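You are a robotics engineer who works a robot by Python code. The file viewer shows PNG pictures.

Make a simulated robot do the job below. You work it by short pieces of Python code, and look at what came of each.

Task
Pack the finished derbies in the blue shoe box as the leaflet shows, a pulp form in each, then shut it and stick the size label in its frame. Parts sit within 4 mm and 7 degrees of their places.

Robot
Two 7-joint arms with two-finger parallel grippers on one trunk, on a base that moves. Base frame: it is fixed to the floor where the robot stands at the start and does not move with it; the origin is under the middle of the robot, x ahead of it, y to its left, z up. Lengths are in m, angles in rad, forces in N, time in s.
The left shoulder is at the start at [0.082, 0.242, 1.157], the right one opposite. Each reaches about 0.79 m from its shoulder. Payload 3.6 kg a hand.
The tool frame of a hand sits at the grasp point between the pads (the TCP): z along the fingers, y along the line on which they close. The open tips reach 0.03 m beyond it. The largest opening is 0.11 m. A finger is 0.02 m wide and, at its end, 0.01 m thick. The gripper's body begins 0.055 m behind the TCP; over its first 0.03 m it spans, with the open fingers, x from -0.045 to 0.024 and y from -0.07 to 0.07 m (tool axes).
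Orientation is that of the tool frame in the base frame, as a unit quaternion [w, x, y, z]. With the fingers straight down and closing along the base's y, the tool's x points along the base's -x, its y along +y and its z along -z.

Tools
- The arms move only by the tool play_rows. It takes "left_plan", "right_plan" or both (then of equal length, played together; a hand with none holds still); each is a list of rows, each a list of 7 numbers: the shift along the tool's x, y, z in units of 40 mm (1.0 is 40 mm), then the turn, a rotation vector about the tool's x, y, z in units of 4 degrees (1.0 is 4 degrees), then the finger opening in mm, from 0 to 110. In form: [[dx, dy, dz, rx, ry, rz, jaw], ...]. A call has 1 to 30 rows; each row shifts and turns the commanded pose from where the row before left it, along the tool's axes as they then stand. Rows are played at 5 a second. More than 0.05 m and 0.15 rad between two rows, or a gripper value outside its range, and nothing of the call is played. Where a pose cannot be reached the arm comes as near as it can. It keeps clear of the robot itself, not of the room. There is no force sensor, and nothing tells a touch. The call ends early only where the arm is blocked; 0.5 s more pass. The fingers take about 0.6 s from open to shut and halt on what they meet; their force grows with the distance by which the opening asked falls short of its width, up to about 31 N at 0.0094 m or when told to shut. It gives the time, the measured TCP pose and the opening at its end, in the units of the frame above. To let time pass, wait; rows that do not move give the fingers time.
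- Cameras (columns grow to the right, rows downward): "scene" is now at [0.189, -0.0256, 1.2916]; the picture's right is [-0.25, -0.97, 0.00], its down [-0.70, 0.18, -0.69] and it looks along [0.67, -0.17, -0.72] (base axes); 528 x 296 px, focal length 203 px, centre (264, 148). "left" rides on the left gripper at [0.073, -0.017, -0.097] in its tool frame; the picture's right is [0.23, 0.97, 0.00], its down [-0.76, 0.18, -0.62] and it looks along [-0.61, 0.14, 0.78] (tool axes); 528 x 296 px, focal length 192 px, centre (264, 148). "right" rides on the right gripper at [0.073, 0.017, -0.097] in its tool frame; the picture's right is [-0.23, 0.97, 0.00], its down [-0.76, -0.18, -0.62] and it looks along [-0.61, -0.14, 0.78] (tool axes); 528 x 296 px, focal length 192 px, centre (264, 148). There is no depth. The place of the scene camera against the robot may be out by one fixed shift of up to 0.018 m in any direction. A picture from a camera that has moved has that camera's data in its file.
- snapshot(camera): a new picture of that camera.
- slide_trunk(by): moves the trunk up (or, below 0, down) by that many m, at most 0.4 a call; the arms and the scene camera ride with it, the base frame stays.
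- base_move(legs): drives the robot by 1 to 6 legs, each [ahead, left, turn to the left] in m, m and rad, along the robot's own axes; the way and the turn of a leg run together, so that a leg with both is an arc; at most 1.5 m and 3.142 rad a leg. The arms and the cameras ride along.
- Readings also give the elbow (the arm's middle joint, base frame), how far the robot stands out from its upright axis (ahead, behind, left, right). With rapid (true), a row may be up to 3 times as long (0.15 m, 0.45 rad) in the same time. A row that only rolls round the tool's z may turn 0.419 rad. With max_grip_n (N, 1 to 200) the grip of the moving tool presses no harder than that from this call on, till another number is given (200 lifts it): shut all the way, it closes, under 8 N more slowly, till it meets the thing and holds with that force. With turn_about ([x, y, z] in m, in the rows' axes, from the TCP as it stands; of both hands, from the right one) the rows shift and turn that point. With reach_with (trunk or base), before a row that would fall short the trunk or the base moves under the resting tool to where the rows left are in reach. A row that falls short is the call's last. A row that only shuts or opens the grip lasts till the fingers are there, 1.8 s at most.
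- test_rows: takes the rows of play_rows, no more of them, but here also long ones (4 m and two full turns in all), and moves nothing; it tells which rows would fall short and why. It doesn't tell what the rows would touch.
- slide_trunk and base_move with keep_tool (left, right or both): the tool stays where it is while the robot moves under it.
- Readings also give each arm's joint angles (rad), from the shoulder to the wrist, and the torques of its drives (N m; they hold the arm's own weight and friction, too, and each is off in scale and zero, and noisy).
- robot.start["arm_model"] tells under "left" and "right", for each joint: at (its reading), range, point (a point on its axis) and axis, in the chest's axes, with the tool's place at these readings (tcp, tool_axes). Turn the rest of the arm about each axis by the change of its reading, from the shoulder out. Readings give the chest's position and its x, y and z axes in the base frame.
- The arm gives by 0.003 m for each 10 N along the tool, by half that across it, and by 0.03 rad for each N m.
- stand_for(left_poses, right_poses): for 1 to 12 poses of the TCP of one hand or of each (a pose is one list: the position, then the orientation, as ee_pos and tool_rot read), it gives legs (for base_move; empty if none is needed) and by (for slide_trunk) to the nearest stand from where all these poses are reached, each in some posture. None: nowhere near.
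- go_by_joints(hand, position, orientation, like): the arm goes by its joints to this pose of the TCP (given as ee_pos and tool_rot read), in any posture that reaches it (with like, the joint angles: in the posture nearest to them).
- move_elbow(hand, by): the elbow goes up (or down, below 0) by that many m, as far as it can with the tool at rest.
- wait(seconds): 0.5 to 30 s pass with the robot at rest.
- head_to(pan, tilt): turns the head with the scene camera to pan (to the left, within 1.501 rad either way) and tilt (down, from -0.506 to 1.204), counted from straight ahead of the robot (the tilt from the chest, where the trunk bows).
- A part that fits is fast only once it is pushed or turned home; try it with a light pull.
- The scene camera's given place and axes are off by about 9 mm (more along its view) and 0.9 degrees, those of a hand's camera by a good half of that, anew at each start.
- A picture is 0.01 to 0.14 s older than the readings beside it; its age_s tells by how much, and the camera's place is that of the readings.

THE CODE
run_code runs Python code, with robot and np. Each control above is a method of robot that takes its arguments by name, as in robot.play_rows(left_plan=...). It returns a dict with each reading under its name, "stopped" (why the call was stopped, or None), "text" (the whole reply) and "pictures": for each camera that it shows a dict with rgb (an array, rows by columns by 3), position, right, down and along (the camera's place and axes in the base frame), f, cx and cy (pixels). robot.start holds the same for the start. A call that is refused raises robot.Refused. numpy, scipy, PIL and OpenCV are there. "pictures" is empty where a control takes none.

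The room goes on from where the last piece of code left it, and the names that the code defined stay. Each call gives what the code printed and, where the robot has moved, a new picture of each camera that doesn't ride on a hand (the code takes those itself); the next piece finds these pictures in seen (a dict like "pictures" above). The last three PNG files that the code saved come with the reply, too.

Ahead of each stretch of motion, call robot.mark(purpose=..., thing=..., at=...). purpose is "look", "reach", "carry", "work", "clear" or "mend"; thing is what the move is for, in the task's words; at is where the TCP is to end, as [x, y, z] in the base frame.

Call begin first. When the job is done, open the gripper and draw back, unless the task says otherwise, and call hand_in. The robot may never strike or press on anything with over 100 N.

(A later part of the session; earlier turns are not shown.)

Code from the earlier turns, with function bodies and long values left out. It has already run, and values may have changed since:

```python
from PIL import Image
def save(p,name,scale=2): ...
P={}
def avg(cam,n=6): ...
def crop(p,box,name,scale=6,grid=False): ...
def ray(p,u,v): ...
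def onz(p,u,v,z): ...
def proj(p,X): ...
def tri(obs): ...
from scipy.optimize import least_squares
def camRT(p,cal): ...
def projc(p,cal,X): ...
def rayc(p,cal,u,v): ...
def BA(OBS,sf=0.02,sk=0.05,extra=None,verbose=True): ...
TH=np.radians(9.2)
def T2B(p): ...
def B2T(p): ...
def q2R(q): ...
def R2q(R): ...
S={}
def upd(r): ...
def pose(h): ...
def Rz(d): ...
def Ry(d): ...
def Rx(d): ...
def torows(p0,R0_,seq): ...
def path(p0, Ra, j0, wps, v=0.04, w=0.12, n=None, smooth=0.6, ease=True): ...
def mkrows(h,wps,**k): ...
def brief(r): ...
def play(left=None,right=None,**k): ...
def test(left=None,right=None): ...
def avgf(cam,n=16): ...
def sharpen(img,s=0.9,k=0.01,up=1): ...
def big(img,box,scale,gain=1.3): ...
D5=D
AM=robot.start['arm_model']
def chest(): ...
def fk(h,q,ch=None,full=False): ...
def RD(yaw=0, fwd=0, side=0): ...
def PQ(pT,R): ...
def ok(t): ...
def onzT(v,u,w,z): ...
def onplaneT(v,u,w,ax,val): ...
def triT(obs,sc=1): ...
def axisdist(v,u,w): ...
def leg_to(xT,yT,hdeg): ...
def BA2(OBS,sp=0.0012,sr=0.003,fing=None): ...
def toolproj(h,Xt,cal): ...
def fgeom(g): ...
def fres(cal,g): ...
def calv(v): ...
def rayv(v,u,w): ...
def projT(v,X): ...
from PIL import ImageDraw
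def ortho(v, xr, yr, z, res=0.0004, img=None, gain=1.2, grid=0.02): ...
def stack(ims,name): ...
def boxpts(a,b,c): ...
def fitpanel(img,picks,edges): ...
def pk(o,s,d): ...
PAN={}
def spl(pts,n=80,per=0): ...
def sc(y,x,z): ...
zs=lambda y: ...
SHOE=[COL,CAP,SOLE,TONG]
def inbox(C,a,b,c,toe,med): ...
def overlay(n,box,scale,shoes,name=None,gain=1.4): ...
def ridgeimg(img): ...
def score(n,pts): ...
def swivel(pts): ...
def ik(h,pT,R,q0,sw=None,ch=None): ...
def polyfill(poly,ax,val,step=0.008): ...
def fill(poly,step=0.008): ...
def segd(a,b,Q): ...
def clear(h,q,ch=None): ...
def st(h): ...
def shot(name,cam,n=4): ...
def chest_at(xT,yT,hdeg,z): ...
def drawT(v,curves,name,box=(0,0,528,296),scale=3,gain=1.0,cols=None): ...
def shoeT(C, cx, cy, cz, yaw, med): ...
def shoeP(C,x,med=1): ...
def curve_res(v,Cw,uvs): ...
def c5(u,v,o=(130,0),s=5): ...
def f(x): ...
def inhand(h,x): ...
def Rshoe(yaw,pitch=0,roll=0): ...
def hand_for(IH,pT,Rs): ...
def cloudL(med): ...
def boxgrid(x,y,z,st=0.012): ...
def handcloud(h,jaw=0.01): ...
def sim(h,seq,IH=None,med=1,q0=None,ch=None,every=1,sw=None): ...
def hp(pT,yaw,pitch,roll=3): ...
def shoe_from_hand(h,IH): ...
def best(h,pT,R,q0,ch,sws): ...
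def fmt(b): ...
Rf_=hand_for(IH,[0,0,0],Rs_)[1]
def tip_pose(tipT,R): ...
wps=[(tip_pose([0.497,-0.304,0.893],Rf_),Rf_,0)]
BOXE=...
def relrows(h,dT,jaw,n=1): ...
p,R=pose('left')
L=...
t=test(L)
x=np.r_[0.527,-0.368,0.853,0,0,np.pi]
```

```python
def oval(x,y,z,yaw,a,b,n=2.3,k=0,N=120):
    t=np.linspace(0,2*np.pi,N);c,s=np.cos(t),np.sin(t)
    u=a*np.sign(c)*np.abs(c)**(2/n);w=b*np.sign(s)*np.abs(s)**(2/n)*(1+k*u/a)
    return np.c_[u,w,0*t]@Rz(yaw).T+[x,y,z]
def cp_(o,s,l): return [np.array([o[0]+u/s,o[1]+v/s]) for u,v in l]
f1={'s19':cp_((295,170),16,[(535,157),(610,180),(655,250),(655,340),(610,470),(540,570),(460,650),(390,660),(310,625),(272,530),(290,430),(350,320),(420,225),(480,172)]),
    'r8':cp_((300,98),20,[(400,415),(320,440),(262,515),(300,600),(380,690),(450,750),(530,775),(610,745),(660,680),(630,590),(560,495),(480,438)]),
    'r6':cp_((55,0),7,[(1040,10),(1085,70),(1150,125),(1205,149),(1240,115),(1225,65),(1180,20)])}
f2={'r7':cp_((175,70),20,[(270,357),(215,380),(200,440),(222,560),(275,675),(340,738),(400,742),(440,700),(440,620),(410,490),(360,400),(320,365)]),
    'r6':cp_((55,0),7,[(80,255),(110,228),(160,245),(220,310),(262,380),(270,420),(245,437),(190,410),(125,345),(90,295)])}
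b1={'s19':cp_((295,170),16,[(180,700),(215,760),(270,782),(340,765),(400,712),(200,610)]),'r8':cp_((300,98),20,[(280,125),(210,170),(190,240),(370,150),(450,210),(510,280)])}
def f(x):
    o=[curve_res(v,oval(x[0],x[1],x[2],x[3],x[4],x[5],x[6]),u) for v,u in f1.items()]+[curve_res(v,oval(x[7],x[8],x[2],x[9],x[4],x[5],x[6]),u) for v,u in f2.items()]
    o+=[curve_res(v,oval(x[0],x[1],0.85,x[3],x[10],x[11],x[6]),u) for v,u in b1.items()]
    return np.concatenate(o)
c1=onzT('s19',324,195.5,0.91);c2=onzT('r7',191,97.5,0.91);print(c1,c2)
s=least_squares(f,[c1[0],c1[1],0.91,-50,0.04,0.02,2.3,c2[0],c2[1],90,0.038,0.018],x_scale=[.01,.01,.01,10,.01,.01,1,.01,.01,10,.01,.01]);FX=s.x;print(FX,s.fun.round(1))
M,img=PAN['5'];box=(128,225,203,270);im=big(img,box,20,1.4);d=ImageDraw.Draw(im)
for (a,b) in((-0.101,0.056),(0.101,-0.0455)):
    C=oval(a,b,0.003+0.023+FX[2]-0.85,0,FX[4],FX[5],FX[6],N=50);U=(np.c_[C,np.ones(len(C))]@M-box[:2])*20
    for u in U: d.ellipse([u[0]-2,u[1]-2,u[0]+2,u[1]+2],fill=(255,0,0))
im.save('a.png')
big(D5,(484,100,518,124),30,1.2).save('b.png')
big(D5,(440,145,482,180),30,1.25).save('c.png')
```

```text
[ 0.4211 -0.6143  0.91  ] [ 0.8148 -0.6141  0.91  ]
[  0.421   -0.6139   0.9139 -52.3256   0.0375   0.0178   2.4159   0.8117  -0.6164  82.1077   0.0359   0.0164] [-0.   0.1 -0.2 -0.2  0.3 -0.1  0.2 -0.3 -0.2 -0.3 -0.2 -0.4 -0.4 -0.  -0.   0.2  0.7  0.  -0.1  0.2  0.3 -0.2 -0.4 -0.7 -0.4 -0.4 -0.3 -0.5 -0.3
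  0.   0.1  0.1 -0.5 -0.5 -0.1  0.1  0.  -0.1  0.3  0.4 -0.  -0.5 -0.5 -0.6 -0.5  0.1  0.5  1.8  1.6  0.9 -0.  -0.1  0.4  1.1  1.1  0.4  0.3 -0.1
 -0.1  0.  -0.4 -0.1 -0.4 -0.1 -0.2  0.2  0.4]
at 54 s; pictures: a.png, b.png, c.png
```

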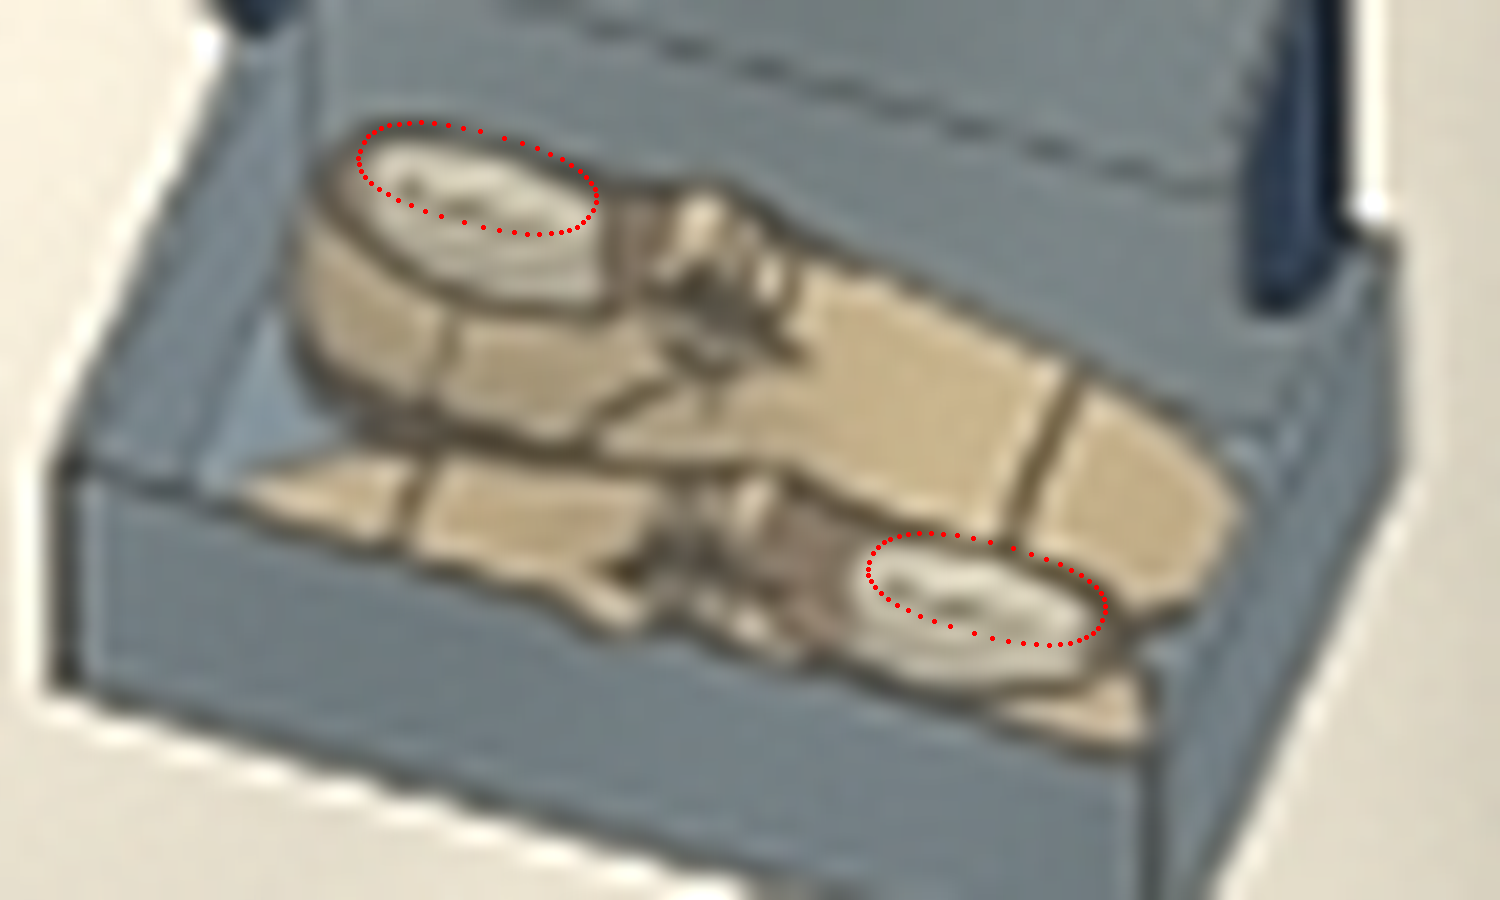

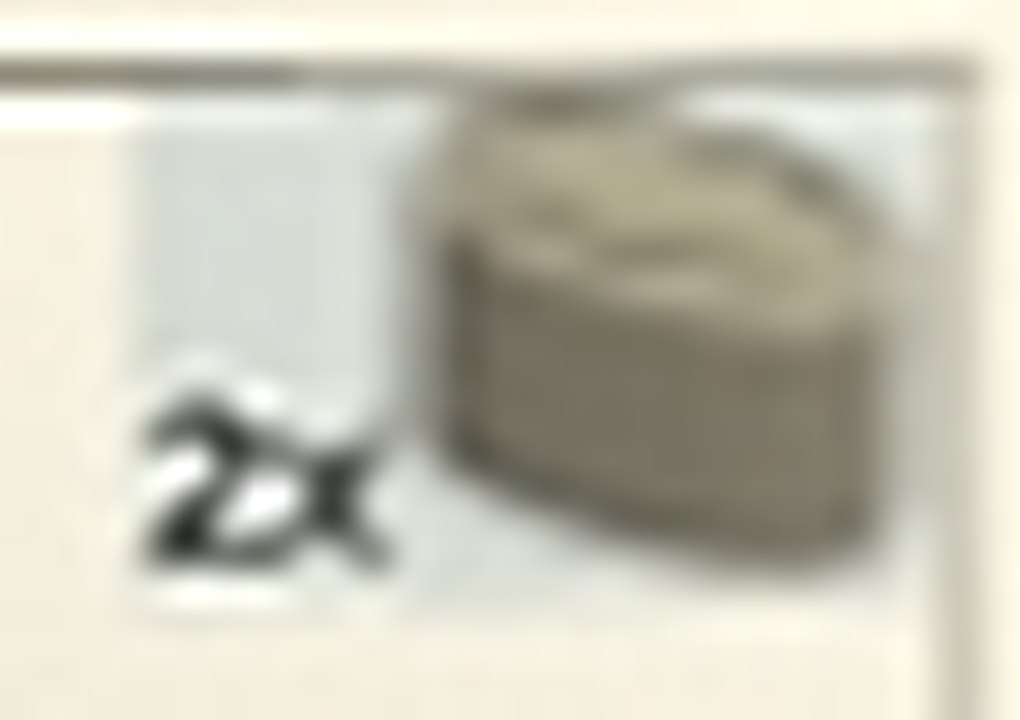

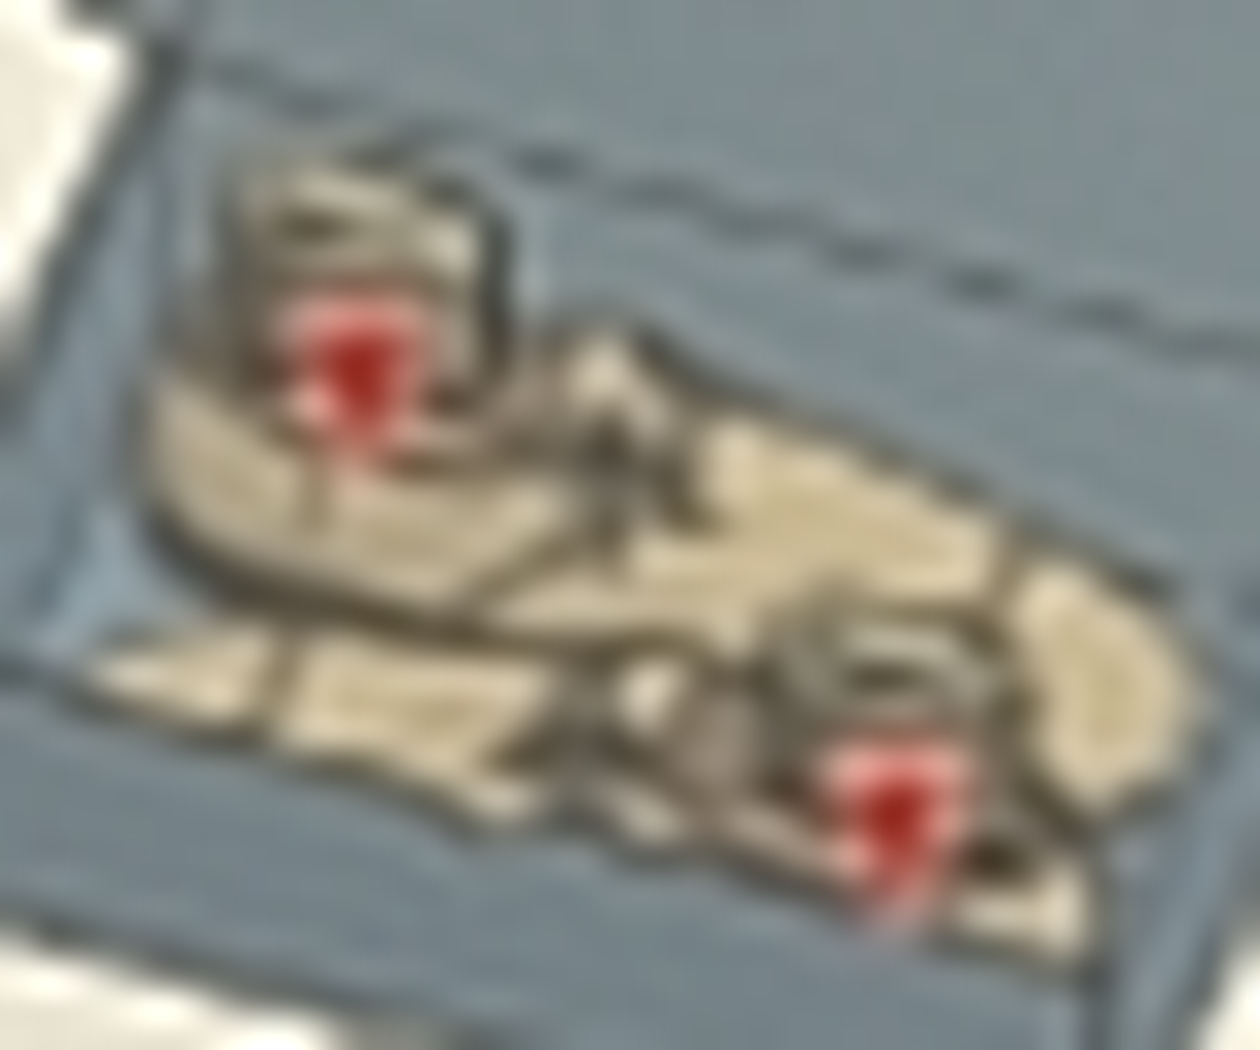

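```python
def wallx(v,pts,z=1.104): return [onzT(v,u/3,w/3,z).round(3) for u,w in pts]
print(wallx('l8',[(1243,640),(1583,418)]),wallx('r8',[(0,328),(365,602)]),wallx('l7',[(1260,0),(848,575)]),wallx('r7',[(208,0),(500,445)]),wallx('s7',[(0,475),(1350,175)]))
KP={'shoe pick':([0.706,-0.468,0.913],RD(90,0,6)),'shoe place':([0.431,-0.374,0.916],RD(90,0,6)),'form2':([0.806,-0.616,0.93],RD(82,8)),'form1':([0.421,-0.614,0.93],RD(128)),'back':([0.525,-0.272,0.957],RD(90,5)),'front':([0.432,-0.466,0.957],RD(90,0))}
qr=S['right_joint angles']
def bestc(h,pT,R,q0,ch,sws):
    out=[];rg=np.array(AM[h]['range'])
    for sw in sws:
        qq,e=ik(h,pT,R,q0,sw,ch)
        if e<0.5:
            c,el=clear(h,qq,ch);out.append((min(c['lid'][0]-0.02,c['lid'][1]),round(swivel(fk(h,qq,ch,True)[2])),min((qq-rg[:,0]).min(),(rg[:,1]-qq).min()),qq[1]))
    return 'none' if not out else '%.3f sw%d m%.2f q2 %.1f'%max(out)
for xb,yb,hd,z in((0.151,-0.41,15,1.2),(0.151,-0.50,10,1.2),(0.151,-0.50,22,1.2),(0.151,-0.58,15,1.2),(0.151,-0.58,25,1.25),(0.151,-0.45,30,1.25),(0.12,-0.37,0,1.25)):
    ch=chest_at(xb,yb,hd,z);print(xb,yb,hd,z,' | '.join(k+': '+bestc('right',*KP[k],qr,ch,(-70,-50)) for k in KP))
```

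```text
[array([ 0.848, -0.062,  1.104]), array([0.848, 0.017, 1.104])] [array([ 0.846, -0.86 ,  1.104]), array([ 0.847, -0.654,  1.104])] [array([0.859, 0.085, 1.104]), array([ 0.858, -0.297,  1.104])] [array([ 0.853, -0.917,  1.104]), array([ 0.856, -0.578,  1.104])] [array([0.858, 0.249, 1.104]), array([ 0.843, -1.536,  1.104])]
0.151 -0.41 15 1.2 shoe pick: none | shoe place: none | form2: 0.023 sw35 m0.02 q2 -0.1 | form1: none | back: none | front: none
0.151 -0.5 10 1.2 shoe pick: none | shoe place: none | form2: 0.050 sw39 m0.02 q2 -0.4 | form1: none | back: none | front: none
0.151 -0.5 22 1.2 shoe pick: none | shoe place: none | form2: 0.104 sw-142 m0.02 q2 0.6 | form1: none | back: none | front: none
0.151 -0.58 15 1.2 shoe pick: none | shoe place: none | form2: none | form1: none | back: none | front: none
0.151 -0.58 25 1.25 shoe pick: none | shoe place: none | form2: 0.107 sw-148 m0.02 q2 0.4 | form1: none | back: none | front: none
0.151 -0.45 30 1.25 shoe pick: 0.011 sw41 m0.02 q2 -0.3 | shoe place: none | form2: 0.070 sw-146 m0.02 q2 0.6 | form1: none | back: none | front: none
0.12 -0.37 0 1.25 shoe pick: none | shoe place: none | form2: none | form1: none | back: none | front: none
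at 54 s; pictures: none, as the robot has not moved
```

```python
ch=chest_at(0.151,-0.50,22,1.2)
print(qr,swivel(fk('right',qr,full=True)[2]))
for k in KP:
    for sw in(None,-70,-50):
        qq,e=ik('right',*KP[k],qr,sw,ch);print(k,sw,qq.round(2),round(e,2),round(swivel(fk('right',qq,ch,True)[2])))
```

```text
[1.988, 0.129, 1.55, 1.302, 0.475, 2.267, -0.852] 80.10048168000655
shoe pick None [ 2.02 -0.38  2.55  1.35  0.78  1.26  0.91] 51.61 40
shoe pick -70 [ 2.02 -0.38  2.55  1.35  0.78  1.26  0.91] 51.61 40
shoe pick -50 [ 2.02 -0.38  2.55  1.35  0.78  1.26  0.91] 51.61 40
shoe place None [ 2.05 -0.38  2.55  2.49  1.21  1.86 -0.68] 244.72 48
shoe place -70 [ 2.06 -0.38  2.55  2.49  1.21  1.86 -0.68] 244.72 48
shoe place -50 [ 2.06 -0.38  2.55  2.49  1.21  1.86 -0.68] 244.72 48
form2 None [ 1.16 -0.38  0.97  1.47  1.46  2.13  0.52] 0.0 124
form2 -70 [ 0.88  0.55 -0.36  1.47  2.84  2.44  1.4 ] 0.25 -142
form2 -50 [ 1.17 -0.38  0.99  1.46  1.46  2.12  0.52] 1.09 124
form1 None [ 2.16 -0.38  2.55  2.49  1.31  1.15 -0.86] 101.29 45
form1 -70 [ 2.16 -0.38  2.55  2.49  1.3   1.15 -0.86] 101.29 45
form1 -50 [ 2.16 -0.38  2.55  2.49  1.3   1.15 -0.86] 101.29 45
back None [ 1.57 -0.38  2.55  0.05  0.16  2.14  1.56] 172.62 -149
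back -70 [ 1.57 -0.38  2.55  0.05  0.16  2.14  1.56] 172.62 -149
back -50 [ 1.57 -0.38  2.55  0.05  0.16  2.14  1.56] 172.62 -149
front None [ 2.27 -0.38  2.55  2.49  1.14  1.51 -0.31] 185.66 43
front -70 [ 2.27 -0.38  2.55  2.49  1.14  1.51 -0.31] 185.66 43
front -50 [ 2.27 -0.38  2.55  2.49  1.14  1.51 -0.31] 185.66 43
at 54 s; pictures: none, as the robot has not moved
```

```python
def allik(h,pT,R,ch,sw,seeds):
    out=[]
    for q0 in seeds:
        qq,e=ik(h,pT,R,q0,sw,ch)
        if e<0.5 and not any(np.abs(qq-o).max()<0.1 for o in out): out.append(qq)
    return out
seeds=[[1.7,0.4,-2.0,1.5,a,b,c] for a,b in((2.1,-1.3),(-2.1,1.3),(-0.3,1.3),(0.3,-1.3),(1.0,1.3),(-1,-1.3)) for c in(-1,1)]
for k in('shoe pick','shoe place','form2'):
    for qq in allik('right',*KP[k],ch,-60,seeds): print(k,qq.round(2),round(swivel(fk('right',qq,ch,True)[2])),clear('right',qq,ch))
print('left equivalents',[q.round(2) for q in allik('left',[0.69,-0.214,0.92],RD(-90,3),chest_at(0.151,-0.31,0,1.269),60,seeds)])
```

```text
shoe pick [ 1.93  0.54 -2.22  1.6   2.1  -1.1   0.04] -60 ({'lid': array([0.137, 0.099, 0.124]), 'leaf': array([0.661, 0.446, 0.445])}, array([ 0.617, -0.725,  1.242]))
shoe pick [ 1.93  0.54 -2.22  1.6  -1.64  1.1   2.58] -60 ({'lid': array([0.137, 0.099, 0.124]), 'leaf': array([0.661, 0.446, 0.445])}, array([ 0.617, -0.725,  1.242]))
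shoe place [ 1.98  0.06 -2.11  2.14  1.71 -1.08  1.18] -60 ({'lid': array([0.055, 0.015, 0.151]), 'leaf': array([0.533, 0.345, 0.317])}, array([ 0.589, -0.576,  1.265]))
shoe place [ 1.98  0.06 -2.12  2.14 -2.01  1.08 -2.54] -60 ({'lid': array([0.055, 0.015, 0.151]), 'leaf': array([0.533, 0.345, 0.317])}, array([ 0.589, -0.576,  1.265]))
form2 [ 1.99  0.8  -2.29  1.47  2.04 -1.19 -0.13] -60 ({'lid': array([0.184, 0.154, 0.198]), 'leaf': array([0.683, 0.592, 0.592])}, array([ 0.599, -0.804,  1.244]))
form2 [ 1.99  0.8  -2.29  1.47 -1.75  1.19  2.36] -60 ({'lid': array([0.184, 0.154, 0.198]), 'leaf': array([0.683, 0.592, 0.592])}, array([ 0.599, -0.804,  1.244]))
left equivalents [array([ 1.67,  0.2 , -2.17,  1.22,  2.08, -1.16, -0.28]), array([ 1.67,  0.2 , -2.17,  1.22, -1.7 ,  1.16,  2.23])]
at 54 s; pictures: none, as the robot has not moved
```

```python
bx=B2T([*S['robot x, y, heading'][:2],0]);hd=np.degrees(S['robot x, y, heading'][2]-TH);print(bx,hd)
ch=chest_at(bx[0],bx[1],hd,1.28)
qc=S['left_joint angles']
for pT,yaw in(([0.42,-0.02,1.24],-215),([0.40,0.03,1.25],-190),([0.42,0.02,1.22],-150)):
    for sw in(None,85,100):
        qq,e=ik('left',pT,RD(yaw,10),qc,sw,ch);print(pT,sw,qq.round(2),round(e,2),round(swivel(fk('left',qq,ch,True)[2])))
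for qq in allik('left',[0.45,0.04,1.25],RD(-80,10),ch,90,[[2.2,1.2,-1.7,2.1,2.5,-2,-0.5]]): print('normal',qq.round(2))
for qq in allik('right',[0.56,-0.86,1.25],RD(90,10),ch,-70,seeds): print('right',qq.round(2))
for xb,yb,hd_,z in((0.151,-0.50,10,1.22),(0.151,-0.50,20,1.22),(0.151,-0.45,15,1.22),(0.151,-0.56,10,1.22),(0.151,-0.42,5,1.25),(0.13,-0.45,0,1.25),(0.11,-0.37,0,1.25)):
    c_=chest_at(xb,yb,hd_,z);print(xb,yb,hd_,z,' | '.join(k+': '+bestc('right',*KP[k],[1.9,0.4,-2.1,1.6,2.1,-1.1,0.5],c_,(-80,-60,-45)) for k in KP))
```

```text
[ 0.1532 -0.4151  0.    ] -4.845520757005744
[0.42, -0.02, 1.24] None [ 0.83  2.41 -0.53  2.4   2.61 -1.47 -2.98] 0.0 66
[0.42, -0.02, 1.24] 85 [ 1.06  2.15 -0.56  2.4   2.63 -1.82 -2.67] 0.0 85
[0.42, -0.02, 1.24] 100 [ 1.36  1.96 -0.72  2.4   2.74 -2.15 -2.38] 0.0 100
[0.4, 0.03, 1.25] None [ 0.87  2.55 -0.7   2.3   2.67 -1.45 -2.84] 0.0 63
[0.4, 0.03, 1.25] 85 [ 1.15  2.29 -0.71  2.3   2.66 -1.83 -2.47] 0.0 85
[0.4, 0.03, 1.25] 100 [ 1.42  2.12 -0.8   2.3   2.74 -2.15 -2.19] 0.0 100
[0.42, 0.02, 1.22] None [ 0.71  2.55 -0.71  2.34  2.57 -1.22 -2.18] 0.0 54
[0.42, 0.02, 1.22] 85 [ 1.16  2.19 -0.77  2.34  2.53 -1.78 -1.7 ] 0.0 85
[0.42, 0.02, 1.22] 100 [ 1.5   2.04 -0.95  2.34  2.62 -2.11 -1.44] 0.0 100
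normal [ 1.1   2.07 -0.64  2.17  2.61 -1.96 -0.41]
right [ 2.79  1.08 -2.55  1.75  2.5  -1.72 -0.69]
right [ 2.79  1.08 -2.55  1.75 -1.7   1.72  1.39]
0.151 -0.5 10 1.22 shoe pick: 0.076 sw-45 m0.18 q2 0.1 | shoe place: 0.076 sw-45 m0.15 q2 -0.3 | form2: 0.134 sw-45 m0.15 q2 0.3 | form1: none | back: 0.057 sw-59 m0.02 q2 -0.4 | front: 0.091 sw-45 m0.30 q2 -0.0
0.151 -0.5 20 1.22 shoe pick: 0.096 sw-45 m0.11 q2 0.4 | shoe place: 0.053 sw-45 m0.28 q2 -0.1 | form2: 0.153 sw-45 m0.04 q2 0.6 | form1: none | back: 0.045 sw-45 m0.15 q2 -0.2 | front: 0.070 sw-45 m0.16 q2 0.1
0.151 -0.45 15 1.22 shoe pick: 0.087 sw-45 m0.11 q2 0.4 | shoe place: 0.054 sw-45 m0.26 q2 -0.1 | form2: 0.140 sw-45 m0.06 q2 0.6 | form1: none | back: 0.046 sw-45 m0.19 q2 -0.2 | front: 0.075 sw-45 m0.08 q2 0.2
0.151 -0.56 10 1.22 shoe pick: 0.069 sw-45 m0.21 q2 -0.1 | shoe place: 0.088 sw-47 m0.02 q2 -0.4 | form2: 0.136 sw-60 m0.43 q2 0.3 | form1: 0.130 sw-45 m0.06 q2 0.1 | back: none | front: 0.100 sw-45 m0.23 q2 -0.2
0.151 -0.42 5 1.25 shoe pick: 0.066 sw-45 m0.16 q2 0.1 | shoe place: 0.075 sw-45 m0.23 q2 -0.2 | form2: 0.110 sw-45 m0.16 q2 0.3 | form1: none | back: 0.067 sw-45 m0.06 q2 -0.3 | front: 0.095 sw-45 m0.20 q2 0.1
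0.13 -0.45 0 1.25 shoe pick: 0.034 sw-45 m0.18 q2 -0.1 | shoe place: 0.104 sw-45 m0.13 q2 -0.3 | form2: none | form1: 0.157 sw-80 m0.14 q2 0.8 | back: 0.074 sw-80 m0.02 q2 -0.4 | front: 0.118 sw-45 m0.27 q2 -0.0
0.11 -0.37 0 1.25 shoe pick: 0.025 sw-45 m0.18 q2 0.1 | shoe place: 0.107 sw-45 m0.19 q2 -0.0 | form2: none | form1: 0.161 sw-56 m0.02 q2 0.8 | back: 0.074 sw-45 m0.11 q2 -0.3 | front: 0.133 sw-80 m0.29 q2 0.5
at 54 s; pictures: none, as the robot has not moved
```

```python
robot.mark(purpose='clear',thing='left derby',at=list(T2B([0.41,0.02,1.22])))
L=mkrows('left',[(T2B([0.46,-0.20,1.13]),RD(100,3,-8),30),(T2B([0.43,-0.08,1.17]),RD(150,8),30),(T2B([0.41,0.02,1.16]),RD(205,10),30)],v=0.04,w=0.14)
p,R=pose('left');sim('left',path(p,R,30,[(T2B([0.46,-0.20,1.13]),RD(100,3,-8),30),(T2B([0.43,-0.08,1.17]),RD(150,8),30),(T2B([0.41,0.02,1.16]),RD(205,10),30)],v=0.04,w=0.14),every=3)
t=test(L)
```

```text
0 [ 0.473 -0.258  1.072] e0.2 q[-0.37  2.4   0.74  2.49  2.38 -1.14 -2.98] sw53 arm lid[0.294 0.112 0.11 ] leaf[0.3  0.24] hand 0.052 box 0.093 wall 0.330
 3 [ 0.456 -0.186  1.135] e4.1 q[ 0.17  2.15  0.42  2.49  2.68 -1.44 -2.98] sw65 arm lid[0.34  0.164 0.129] leaf[0.33  0.258] hand 0.067 box 0.140 wall 0.345
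 6 [ 0.443 -0.131  1.153] e4.4 q[ 0.58  2.21  0.03  2.49  2.75 -1.52 -2.79] sw66 arm lid[0.341 0.209 0.158] leaf[0.333 0.272] hand 0.067 box 0.164 wall 0.336
 9 [ 0.43  -0.078  1.169] e0.0 q[ 0.87  2.24 -0.22  2.47  2.77 -1.7  -2.47] sw73 arm lid[0.341 0.251 0.189] leaf[0.333 0.291] hand 0.106 box 0.196 wall 0.337
12 [ 0.421 -0.037  1.166] e0.0 q[ 0.99  2.37 -0.46  2.43  2.73 -1.63 -2.34] sw72 arm lid[0.341 0.282 0.205] leaf[0.333 0.294] hand 0.118 box 0.216 wall 0.350
15 [0.413 0.005 1.162] e0.0 q[ 1.02  2.48 -0.64  2.37  2.68 -1.55 -2.19] sw69 arm lid[0.341 0.314 0.227] leaf[0.333 0.297] hand 0.120 box 0.239 wall 0.366
17 [0.41 0.02 1.16] e0.0 q[ 1.01  2.52 -0.69  2.35  2.67 -1.52 -2.13] sw68 arm lid[0.341 0.325 0.236] leaf[0.333 0.298] hand 0.120 box 0.250 wall 0.374
18 rows: every row is in reach
at 54 s; pictures: scene
```

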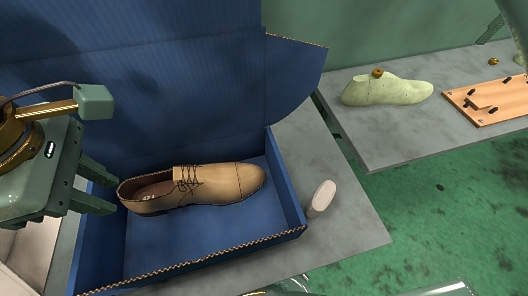

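```python
L=mkrows('left',[(T2B([0.475,-0.20,1.13]),RD(100,0,-8),30),(T2B([0.45,-0.08,1.17]),RD(150,5),30),(T2B([0.42,0.02,1.16]),RD(205,10),30)],v=0.04,w=0.14)
r=play(L);st('left')
robot.mark(purpose='reach',thing='right derby',at=list(T2B([0.706,-0.468,0.913])))
r=upd(robot.slide_trunk(by=0.065));brief(r);print(r['chest position'])
pT=[0.52,-0.93,1.17];Rr_=RD(76,0,6)
for sw in(-70,-55):
    for qq in allik('right',pT,Rr_,None,sw,seeds[:2]): print('right',sw,qq.round(2))
```

```text
t 58.0 stopped None
left T [0.4196 0.0216 1.1598] open 0.0302 q [1.222, 2.279, -0.695, 2.323, 2.67, -1.843, -1.831] elbT [0.1096 0.0818 1.2992]
right T [ 0.5278 -1.0054  1.1088] open 0.1101 q [1.984, 0.129, 1.55, 1.302, 0.476, 2.267, -0.85] elbT [ 0.4912 -0.7512  1.2697]
["left joints allow a turn about the tool's z of: [1.571, -5.236]"]
left swivel 86 ({'lid': array([0.34 , 0.319, 0.229]), 'leaf': array([0.332, 0.292, 0.182])}, array([0.109, 0.083, 1.298]))
t 59.4 stopped None
left T [0.421  0.0206 1.2236] open 0.0302 q [1.019, 2.299, -0.627, 2.286, 2.642, -1.723, -1.901] elbT [0.1055 0.0775 1.3872]
right T [ 0.5286 -1.0064  1.1725] open 0.1101 q [1.944, 0.147, 1.571, 1.216, 0.476, 2.267, -0.778] elbT [ 0.4696 -0.7575  1.3337]
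[0.2502, -0.3817, 1.2523]
right -70 [ 2.74  1.28 -2.55  1.62  2.59 -1.99 -0.54]
right -55 [ 2.74  1.28 -2.55  1.62  2.59 -1.99 -0.54]
at 59 s; pictures: scene
```

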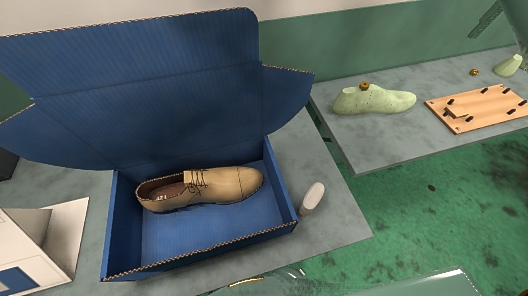

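```python
shot('s20','scene',8)
pT=[0.52,-0.85,1.21];Rr_=RD(76,3,6)
sol=[q for sw in(-80,) for q in allik('right',pT,Rr_,None,sw,seeds[:2])];print([q.round(2) for q in sol])
try:
    r=upd(robot.go_by_joints(hand='right',position=[float(a) for a in T2B(pT)],orientation=R2q(Rr_),like=[float(a) for a in sol[0]]));brief(r);st('right')
except robot.Refused as e: print('refused',e)
```

```text
[array([ 2.85,  1.18, -2.55,  1.82,  2.65, -1.9 , -0.35])]
t 68.5 stopped None
left T [0.4187 0.0211 1.2238] open 0.0302 q [1.016, 2.3, -0.63, 2.288, 2.637, -1.712, -1.906] elbT [0.1038 0.0784 1.3901]
right T [ 0.5204 -0.8494  1.2098] open 0.1101 q [2.66, 1.264, -2.288, 1.826, 2.644, -2.03, -0.237] elbT [ 0.236  -0.9574  1.3436]
right swivel -88 ({'lid': array([0.418, 0.366, 0.269]), 'leaf': array([0.714, 0.856, 0.807])}, array([ 0.238, -0.956,  1.341]))
at 68 s; pictures: scene
```

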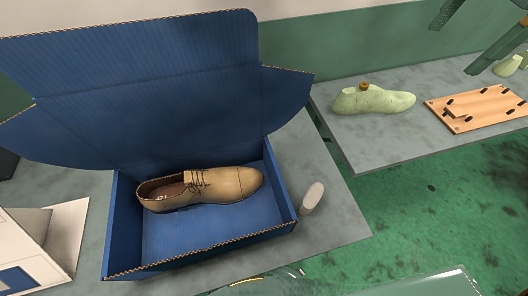

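```python
r=upd(robot.base_move(legs=[leg_to(0.151,-0.47,10)]));brief(r);print(r['robot x, y, heading'],r['chest position'])
shot('r21','right',8);shot('s21','scene',4)
SH2=np.r_[0.703,-0.463,0.85,0,0,0]
drawT('r21',[shoeP(C,SH2,-1) for C in SHOE]+BOXE,'a.png')
wps=[(T2B([0.70,-0.68,1.16]),RD(90,0,6),100),(T2B([0.708,-0.50,1.06]),RD(90,0,6),100)]
p,R=pose('right');seq=path(p,R,110,wps);sim('right',seq+[(T2B([0.706,-0.468,0.913]),RD(90,0,6),100)],every=2)
```

```text
t 70.1 stopped None
left T [0.2973 0.0215 1.226 ] open 0.0302 q [1.018, 2.3, -0.63, 2.288, 2.637, -1.712, -1.906] elbT [-0.0256 -0.0038  1.3929]
right T [ 0.6172 -0.7971  1.2094] open 0.1101 q [2.66, 1.264, -2.288, 1.824, 2.644, -2.032, -0.239] elbT [ 0.3727 -0.9688  1.3436]
[0.2241, -0.4402, 0.338] [0.254, -0.4277, 1.2542]
 0 [ 0.628 -0.781  1.203] e0.0 q[ 2.6   1.21 -2.27  1.8   2.62 -1.96 -0.27] sw-84 arm lid[0.36  0.315 0.206] leaf[0.719 0.791] hand 0.140 box 0.306 wall 0.162
 2 [ 0.669 -0.724  1.179] e0.0 q[ 2.41  1.   -2.22  1.69  2.56 -1.75 -0.31] sw-74 arm lid[0.346 0.266 0.167] leaf[0.719 0.733] hand 0.082 box 0.250 wall 0.124
 4 [ 0.7   -0.665  1.152] e0.0 q[ 2.26  0.81 -2.18  1.57  2.53 -1.62 -0.31] sw-68 arm lid[0.322 0.221 0.147] leaf[0.719 0.674] hand 0.060 box 0.200 wall 0.094
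 6 [ 0.704 -0.6    1.116] e0.0 q[ 2.16  0.66 -2.16  1.55  2.47 -1.48 -0.26] sw-64 arm lid[0.295 0.166 0.125] leaf[0.719 0.604] hand 0.059 box 0.144 wall 0.090
 8 [ 0.706 -0.536  1.08 ] e0.0 q[ 2.06  0.49 -2.14  1.47  2.42 -1.38 -0.21] sw-61 arm lid[0.258 0.126 0.124] leaf[0.713 0.534] hand 0.058 box 0.107 wall 0.088
10 [ 0.708 -0.5    1.06 ] e0.0 q[ 2.    0.39 -2.13  1.4   2.41 -1.34 -0.19] sw-60 arm lid[0.234 0.109 0.126] leaf[0.698 0.497] hand 0.060 box 0.093 wall 0.086
11 [ 0.706 -0.468  0.913] e0.0 q[ 1.69  0.23 -2.18  1.19  2.21 -1.1  -0.26] sw-59 arm lid[0.131 0.069 0.124] leaf[0.639 0.446] hand 0.058 box 0.057 wall 0.088
at 70 s; pictures: scene, a.png
```

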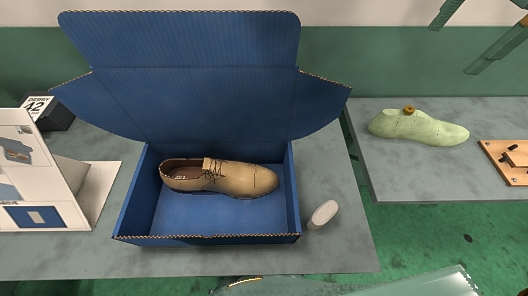

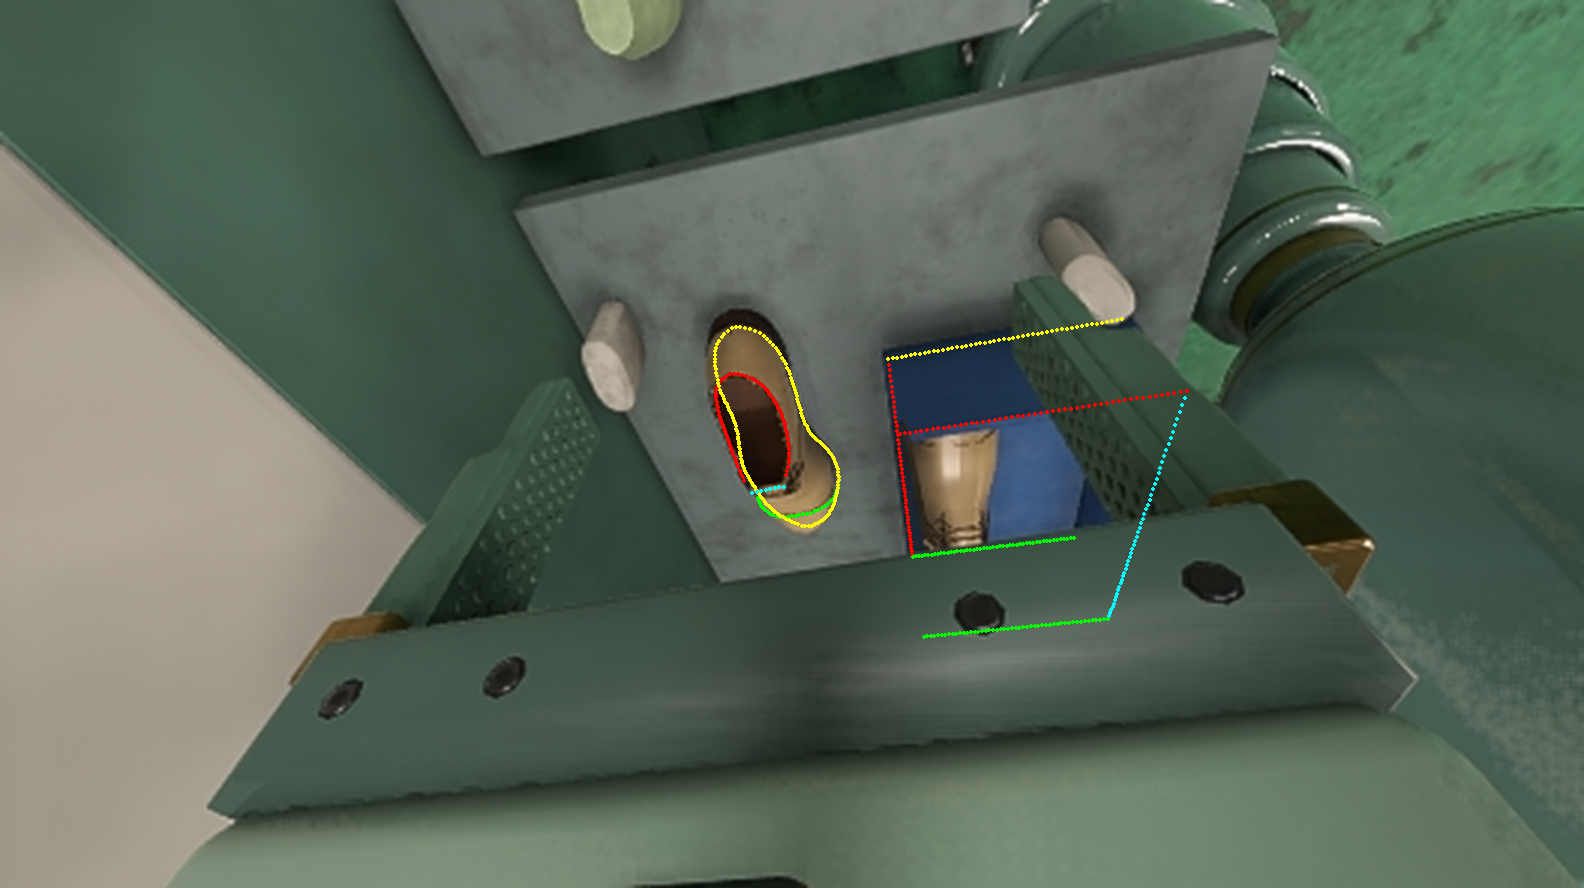

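```python
wps=[(T2B([0.70,-0.68,1.16]),RD(90,0,6),102),(T2B([0.707,-0.52,1.08]),RD(90,0,6),96),(T2B([0.707,-0.478,1.01]),RD(90,0,6),94)]
Rr=mkrows('right',wps);t=test(right=Rr)
if ok(t):
    r=play(right=Rr);st('right')
    shot('r22','right',8)
    drawT('r22',[shoeP(C,SH2,-1) for C in SHOE]+[oval(FX[7],FX[8],FX[2],FX[9],FX[4],FX[5],FX[6])],'a.png',(100,0,420,200),5,1.3)
```

```text
12 rows: every row is in reach
t 73.0 stopped None
left T [0.298  0.0202 1.2249] open 0.0302 q [1.016, 2.3, -0.63, 2.288, 2.637, -1.714, -1.906] elbT [-0.0256 -0.0038  1.3929]
right T [ 0.7097 -0.4773  1.0098] open 0.0944 q [1.848, 0.337, -2.066, 1.328, 2.288, -1.311, -0.159] elbT [ 0.5527 -0.7201  1.2949]
["right joints allow a turn about the tool's z of: [3.491, -3.142]"]
right swivel -64 ({'lid': array([0.19 , 0.096, 0.127]), 'leaf': array([0.676, 0.464, 0.445])}, array([ 0.554, -0.721,  1.295]))
at 73 s; pictures: scene, a.png
```

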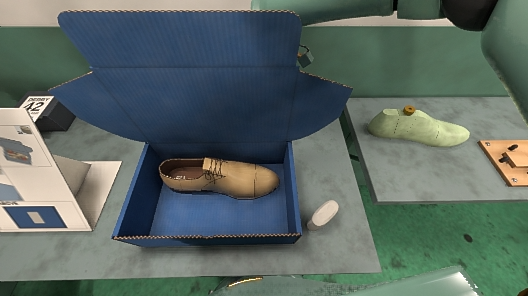

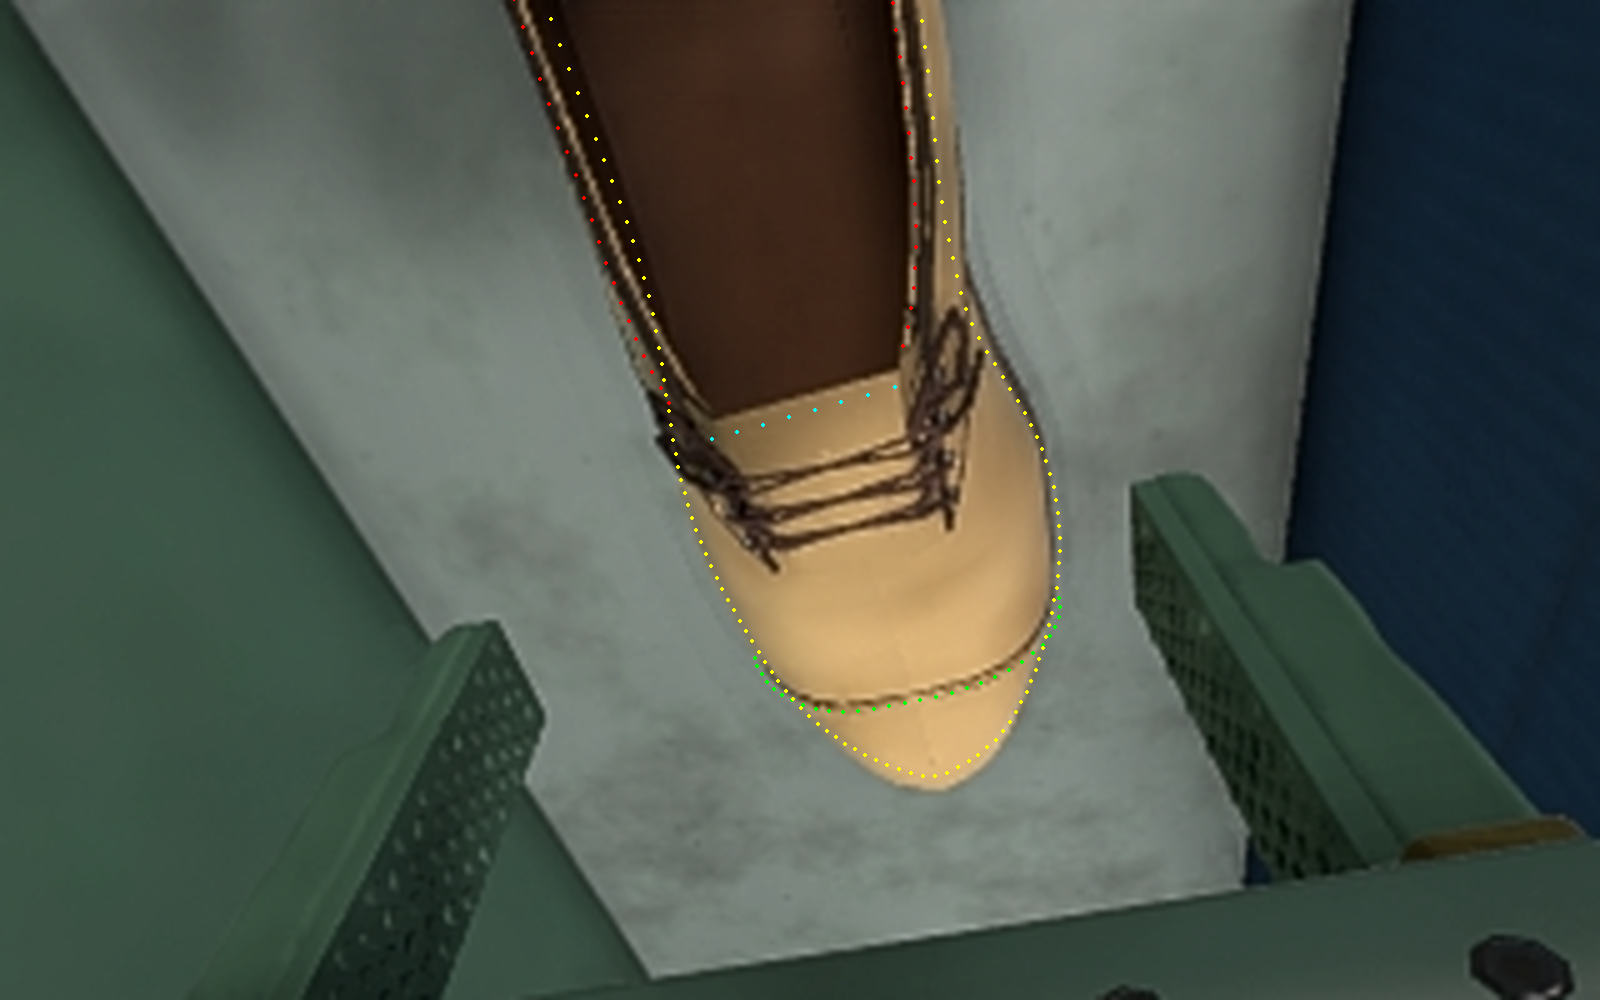

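```python
RG2=RD(90,0,6)
Rr=mkrows('right',[(T2B([0.7085,-0.469,0.912]),RG2,90)],v=0.024)+[[0,0,0,0,0,0,0]]
r=play(right=Rr);st('right')
shot('r23','right',6)
robot.mark(purpose='carry',thing='right derby',at=list(T2B([0.432,-0.375,0.915])))
if 0.05<S['right_opening']<0.088:
    r=play(right=mkrows('right',[(T2B([0.7085,-0.469,0.955]),RG2,0)],v=0.016))
    shot('r24','right',6)
    stack([Image.fromarray(P[k]['rgb']).crop((64,0,464,200)).resize((1200,600),Image.LANCZOS) for k in('r23','r24')],'a.png')
```

```text
t 75.4 stopped None
left T [0.2979 0.0201 1.2246] open 0.0302 q [1.018, 2.3, -0.628, 2.286, 2.639, -1.714, -1.906] elbT [-0.0256 -0.0038  1.3929]
right T [ 0.708  -0.4665  0.9124] open 0.0774 q [1.637, 0.269, -2.072, 1.196, 2.122, -1.173, -0.204] elbT [ 0.5588 -0.6998  1.2313]
["right joints allow a turn about the tool's z of: [3.491, -2.967]"]
right swivel -66 ({'lid': array([0.123, 0.066, 0.125]), 'leaf': array([0.644, 0.447, 0.446])}, array([ 0.557, -0.7  ,  1.23 ]))
t 76.8 stopped None
left T [0.2985 0.0201 1.2246] open 0.0302 q [1.018, 2.295, -0.637, 2.292, 2.627, -1.709, -1.904] elbT [-0.0186 -0.004   1.3926]
right T [ 0.7086 -0.4712  0.9548] open 0.0774 q [1.717, 0.298, -2.058, 1.26, 2.175, -1.239, -0.176] elbT [ 0.5545 -0.7109  1.2596]
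["right joints allow a turn about the tool's z of: [3.491, -2.967]"]
at 77 s; pictures: scene, a.png
```

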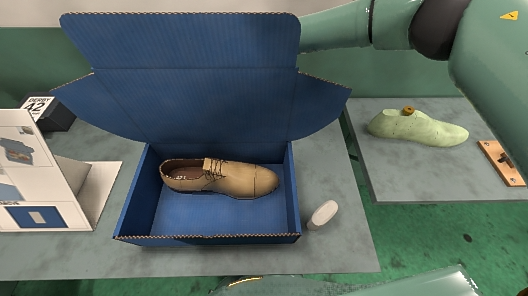

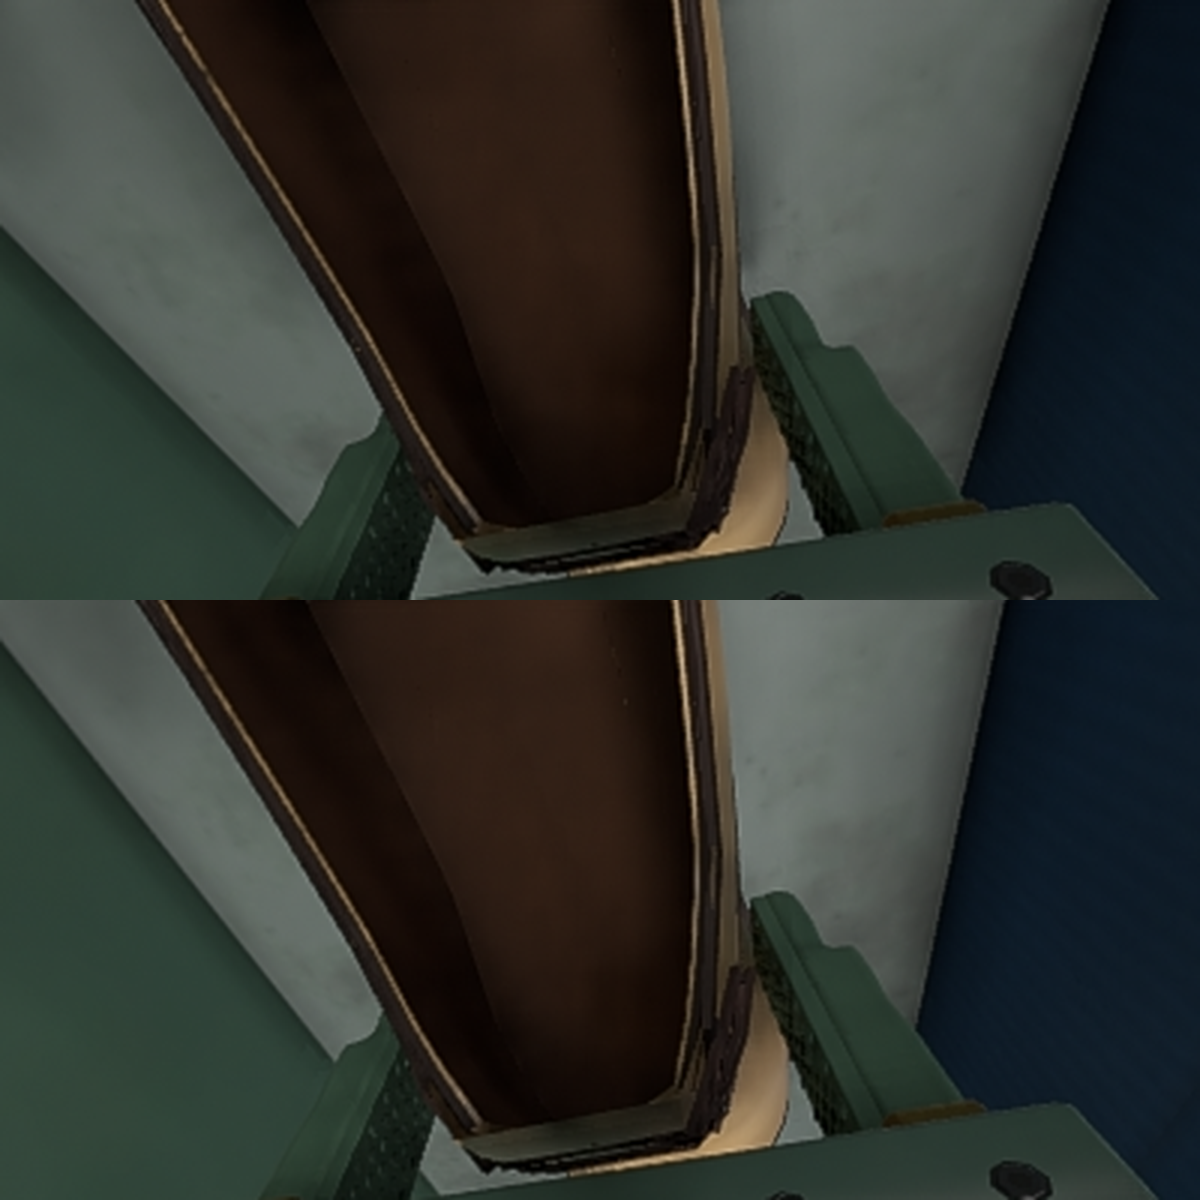

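```python
IH2=inhand('right',np.r_[0.703,-0.463-0.0045,0.85+0.0425,0,0,0])
pf2,Rf2=hand_for(IH2,[0.427,-0.369,0.853],Rshoe(0));print(B2T(pf2))
wps=[(T2B([0.705,-0.52,1.15]),RD(90,0,6),0),(T2B([0.69,-0.55,1.31]),RD(90,12,6),0),(T2B([0.62,-0.54,1.355]),RD(90,18,6),0),(T2B([0.53,-0.50,1.355]),RD(90,18,6),0),(T2B([0.465,-0.45,1.28]),RD(90,12,6),0),(T2B([0.445,-0.39,1.12]),RD(90,2,6),0),(pf2+T2B([0.006,0,0.125]),Rf2,0)]
p,R=pose('right');seq=path(p,R,0,wps,v=0.042);print(len(seq));qe=sim('right',seq+[(pf2,Rf2,78)],IH2,-1,every=2)
Rr=torows(p,R,seq);t=test(right=Rr)
```

```text
[ 0.4326 -0.3727  0.9153]
24
 0 [ 0.708 -0.477  0.976] e0.0 q[ 1.76  0.33 -2.05  1.3   2.2  -1.27 -0.16] sw-65 arm lid[0.169 0.094 0.126] leaf[0.67  0.457] hand 0.069 box 0.094 wall 0.095 shoe 0.077 box 0.068 wall 0.106
 2 [ 0.707 -0.496  1.054] e0.0 q[ 1.92  0.41 -2.03  1.4   2.33 -1.4  -0.12] sw-65 arm lid[0.222 0.106 0.124] leaf[0.697 0.491] hand 0.068 box 0.129 wall 0.096 shoe 0.067 box 0.073 wall 0.107
 4 [ 0.705 -0.516  1.133] e0.0 q[ 2.07  0.47 -2.01  1.42  2.49 -1.56 -0.11] sw-66 arm lid[0.263 0.139 0.123] leaf[0.712 0.534] hand 0.066 box 0.178 wall 0.098 shoe 0.066 box 0.126 wall 0.109
 6 [ 0.699 -0.531  1.211] e0.0 q[ 2.24  0.51 -1.99  1.47  2.56 -1.66 -0.06] sw-66 arm lid[0.298 0.182 0.116] leaf[0.719 0.578] hand 0.058 box 0.242 wall 0.109 shoe 0.065 box 0.193 wall 0.110
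 8 [ 0.691 -0.546  1.29 ] e0.0 q[ 2.39  0.54 -1.97  1.46  2.63 -1.77 -0.03] sw-66 arm lid[0.323 0.24  0.141] leaf[0.719 0.626] hand 0.093 box 0.312 wall 0.123 shoe 0.063 box 0.263 wall 0.112
10 [ 0.64  -0.543  1.342] e0.0 q[ 2.57  0.57 -1.95  1.63  2.66 -1.79  0.1 ] sw-64 arm lid[0.348 0.275 0.154] leaf[0.719 0.646] hand 0.083 box 0.351 wall 0.181 shoe 0.024 box 0.304 wall 0.159
12 [ 0.568 -0.517  1.355] e0.0 q[ 2.71  0.55 -1.93  1.81  2.72 -1.75  0.26] sw-57 arm lid[0.36  0.292 0.159] leaf[0.719 0.635] hand 0.072 box 0.360 wall 0.254 shoe 0.040 box 0.319 wall 0.229
14 [ 0.507 -0.483  1.329] e0.0 q[ 2.75  0.47 -1.89  1.96  2.76 -1.63  0.4 ] sw-49 arm lid[0.361 0.287 0.159] leaf[0.719 0.6  ] hand 0.075 box 0.337 wall 0.313 shoe 0.032 box 0.296 wall 0.292
16 [ 0.466 -0.448  1.271] e0.0 q[ 2.69  0.36 -1.86  2.08  2.69 -1.44  0.5 ] sw-44 arm lid[0.348 0.255 0.147] leaf[0.719 0.545] hand 0.100 box 0.289 wall 0.349 shoe 0.059 box 0.240 wall 0.337
18 [ 0.455 -0.419  1.197] e0.0 q[ 2.55  0.24 -1.91  2.12  2.51 -1.24  0.56] sw-45 arm lid[0.316 0.2   0.134] leaf[0.715 0.48 ] hand 0.078 box 0.217 wall 0.356 shoe 0.075 box 0.169 wall 0.353
20 [ 0.446 -0.392  1.122] e0.0 q[ 2.38  0.1  -1.98  2.1   2.33 -1.07  0.62] sw-46 arm lid[0.265 0.155 0.139] leaf[0.683 0.417] hand 0.082 box 0.144 wall 0.360 shoe 0.089 box 0.096 wall 0.367
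22 [ 0.44  -0.376  1.054] e0.0 q[ 2.25 -0.02 -2.08  2.06  2.13 -0.93  0.69] sw-46 arm lid[0.21  0.126 0.143] leaf[0.633 0.374] hand 0.086 box 0.083 wall 0.364 shoe 0.096 box 0.030 wall 0.374
24 [ 0.433 -0.373  0.915] e0.0 q[ 1.91 -0.17 -2.3   1.94  1.66 -0.81  0.91] sw-49 arm lid[0.099 0.067 0.15 ] leaf[0.544 0.343] hand 0.093 box 0.005 wall 0.371 shoe 0.128 box 0.005 wall 0.381
24 rows: every row is in reach
at 77 s; pictures: scene
```

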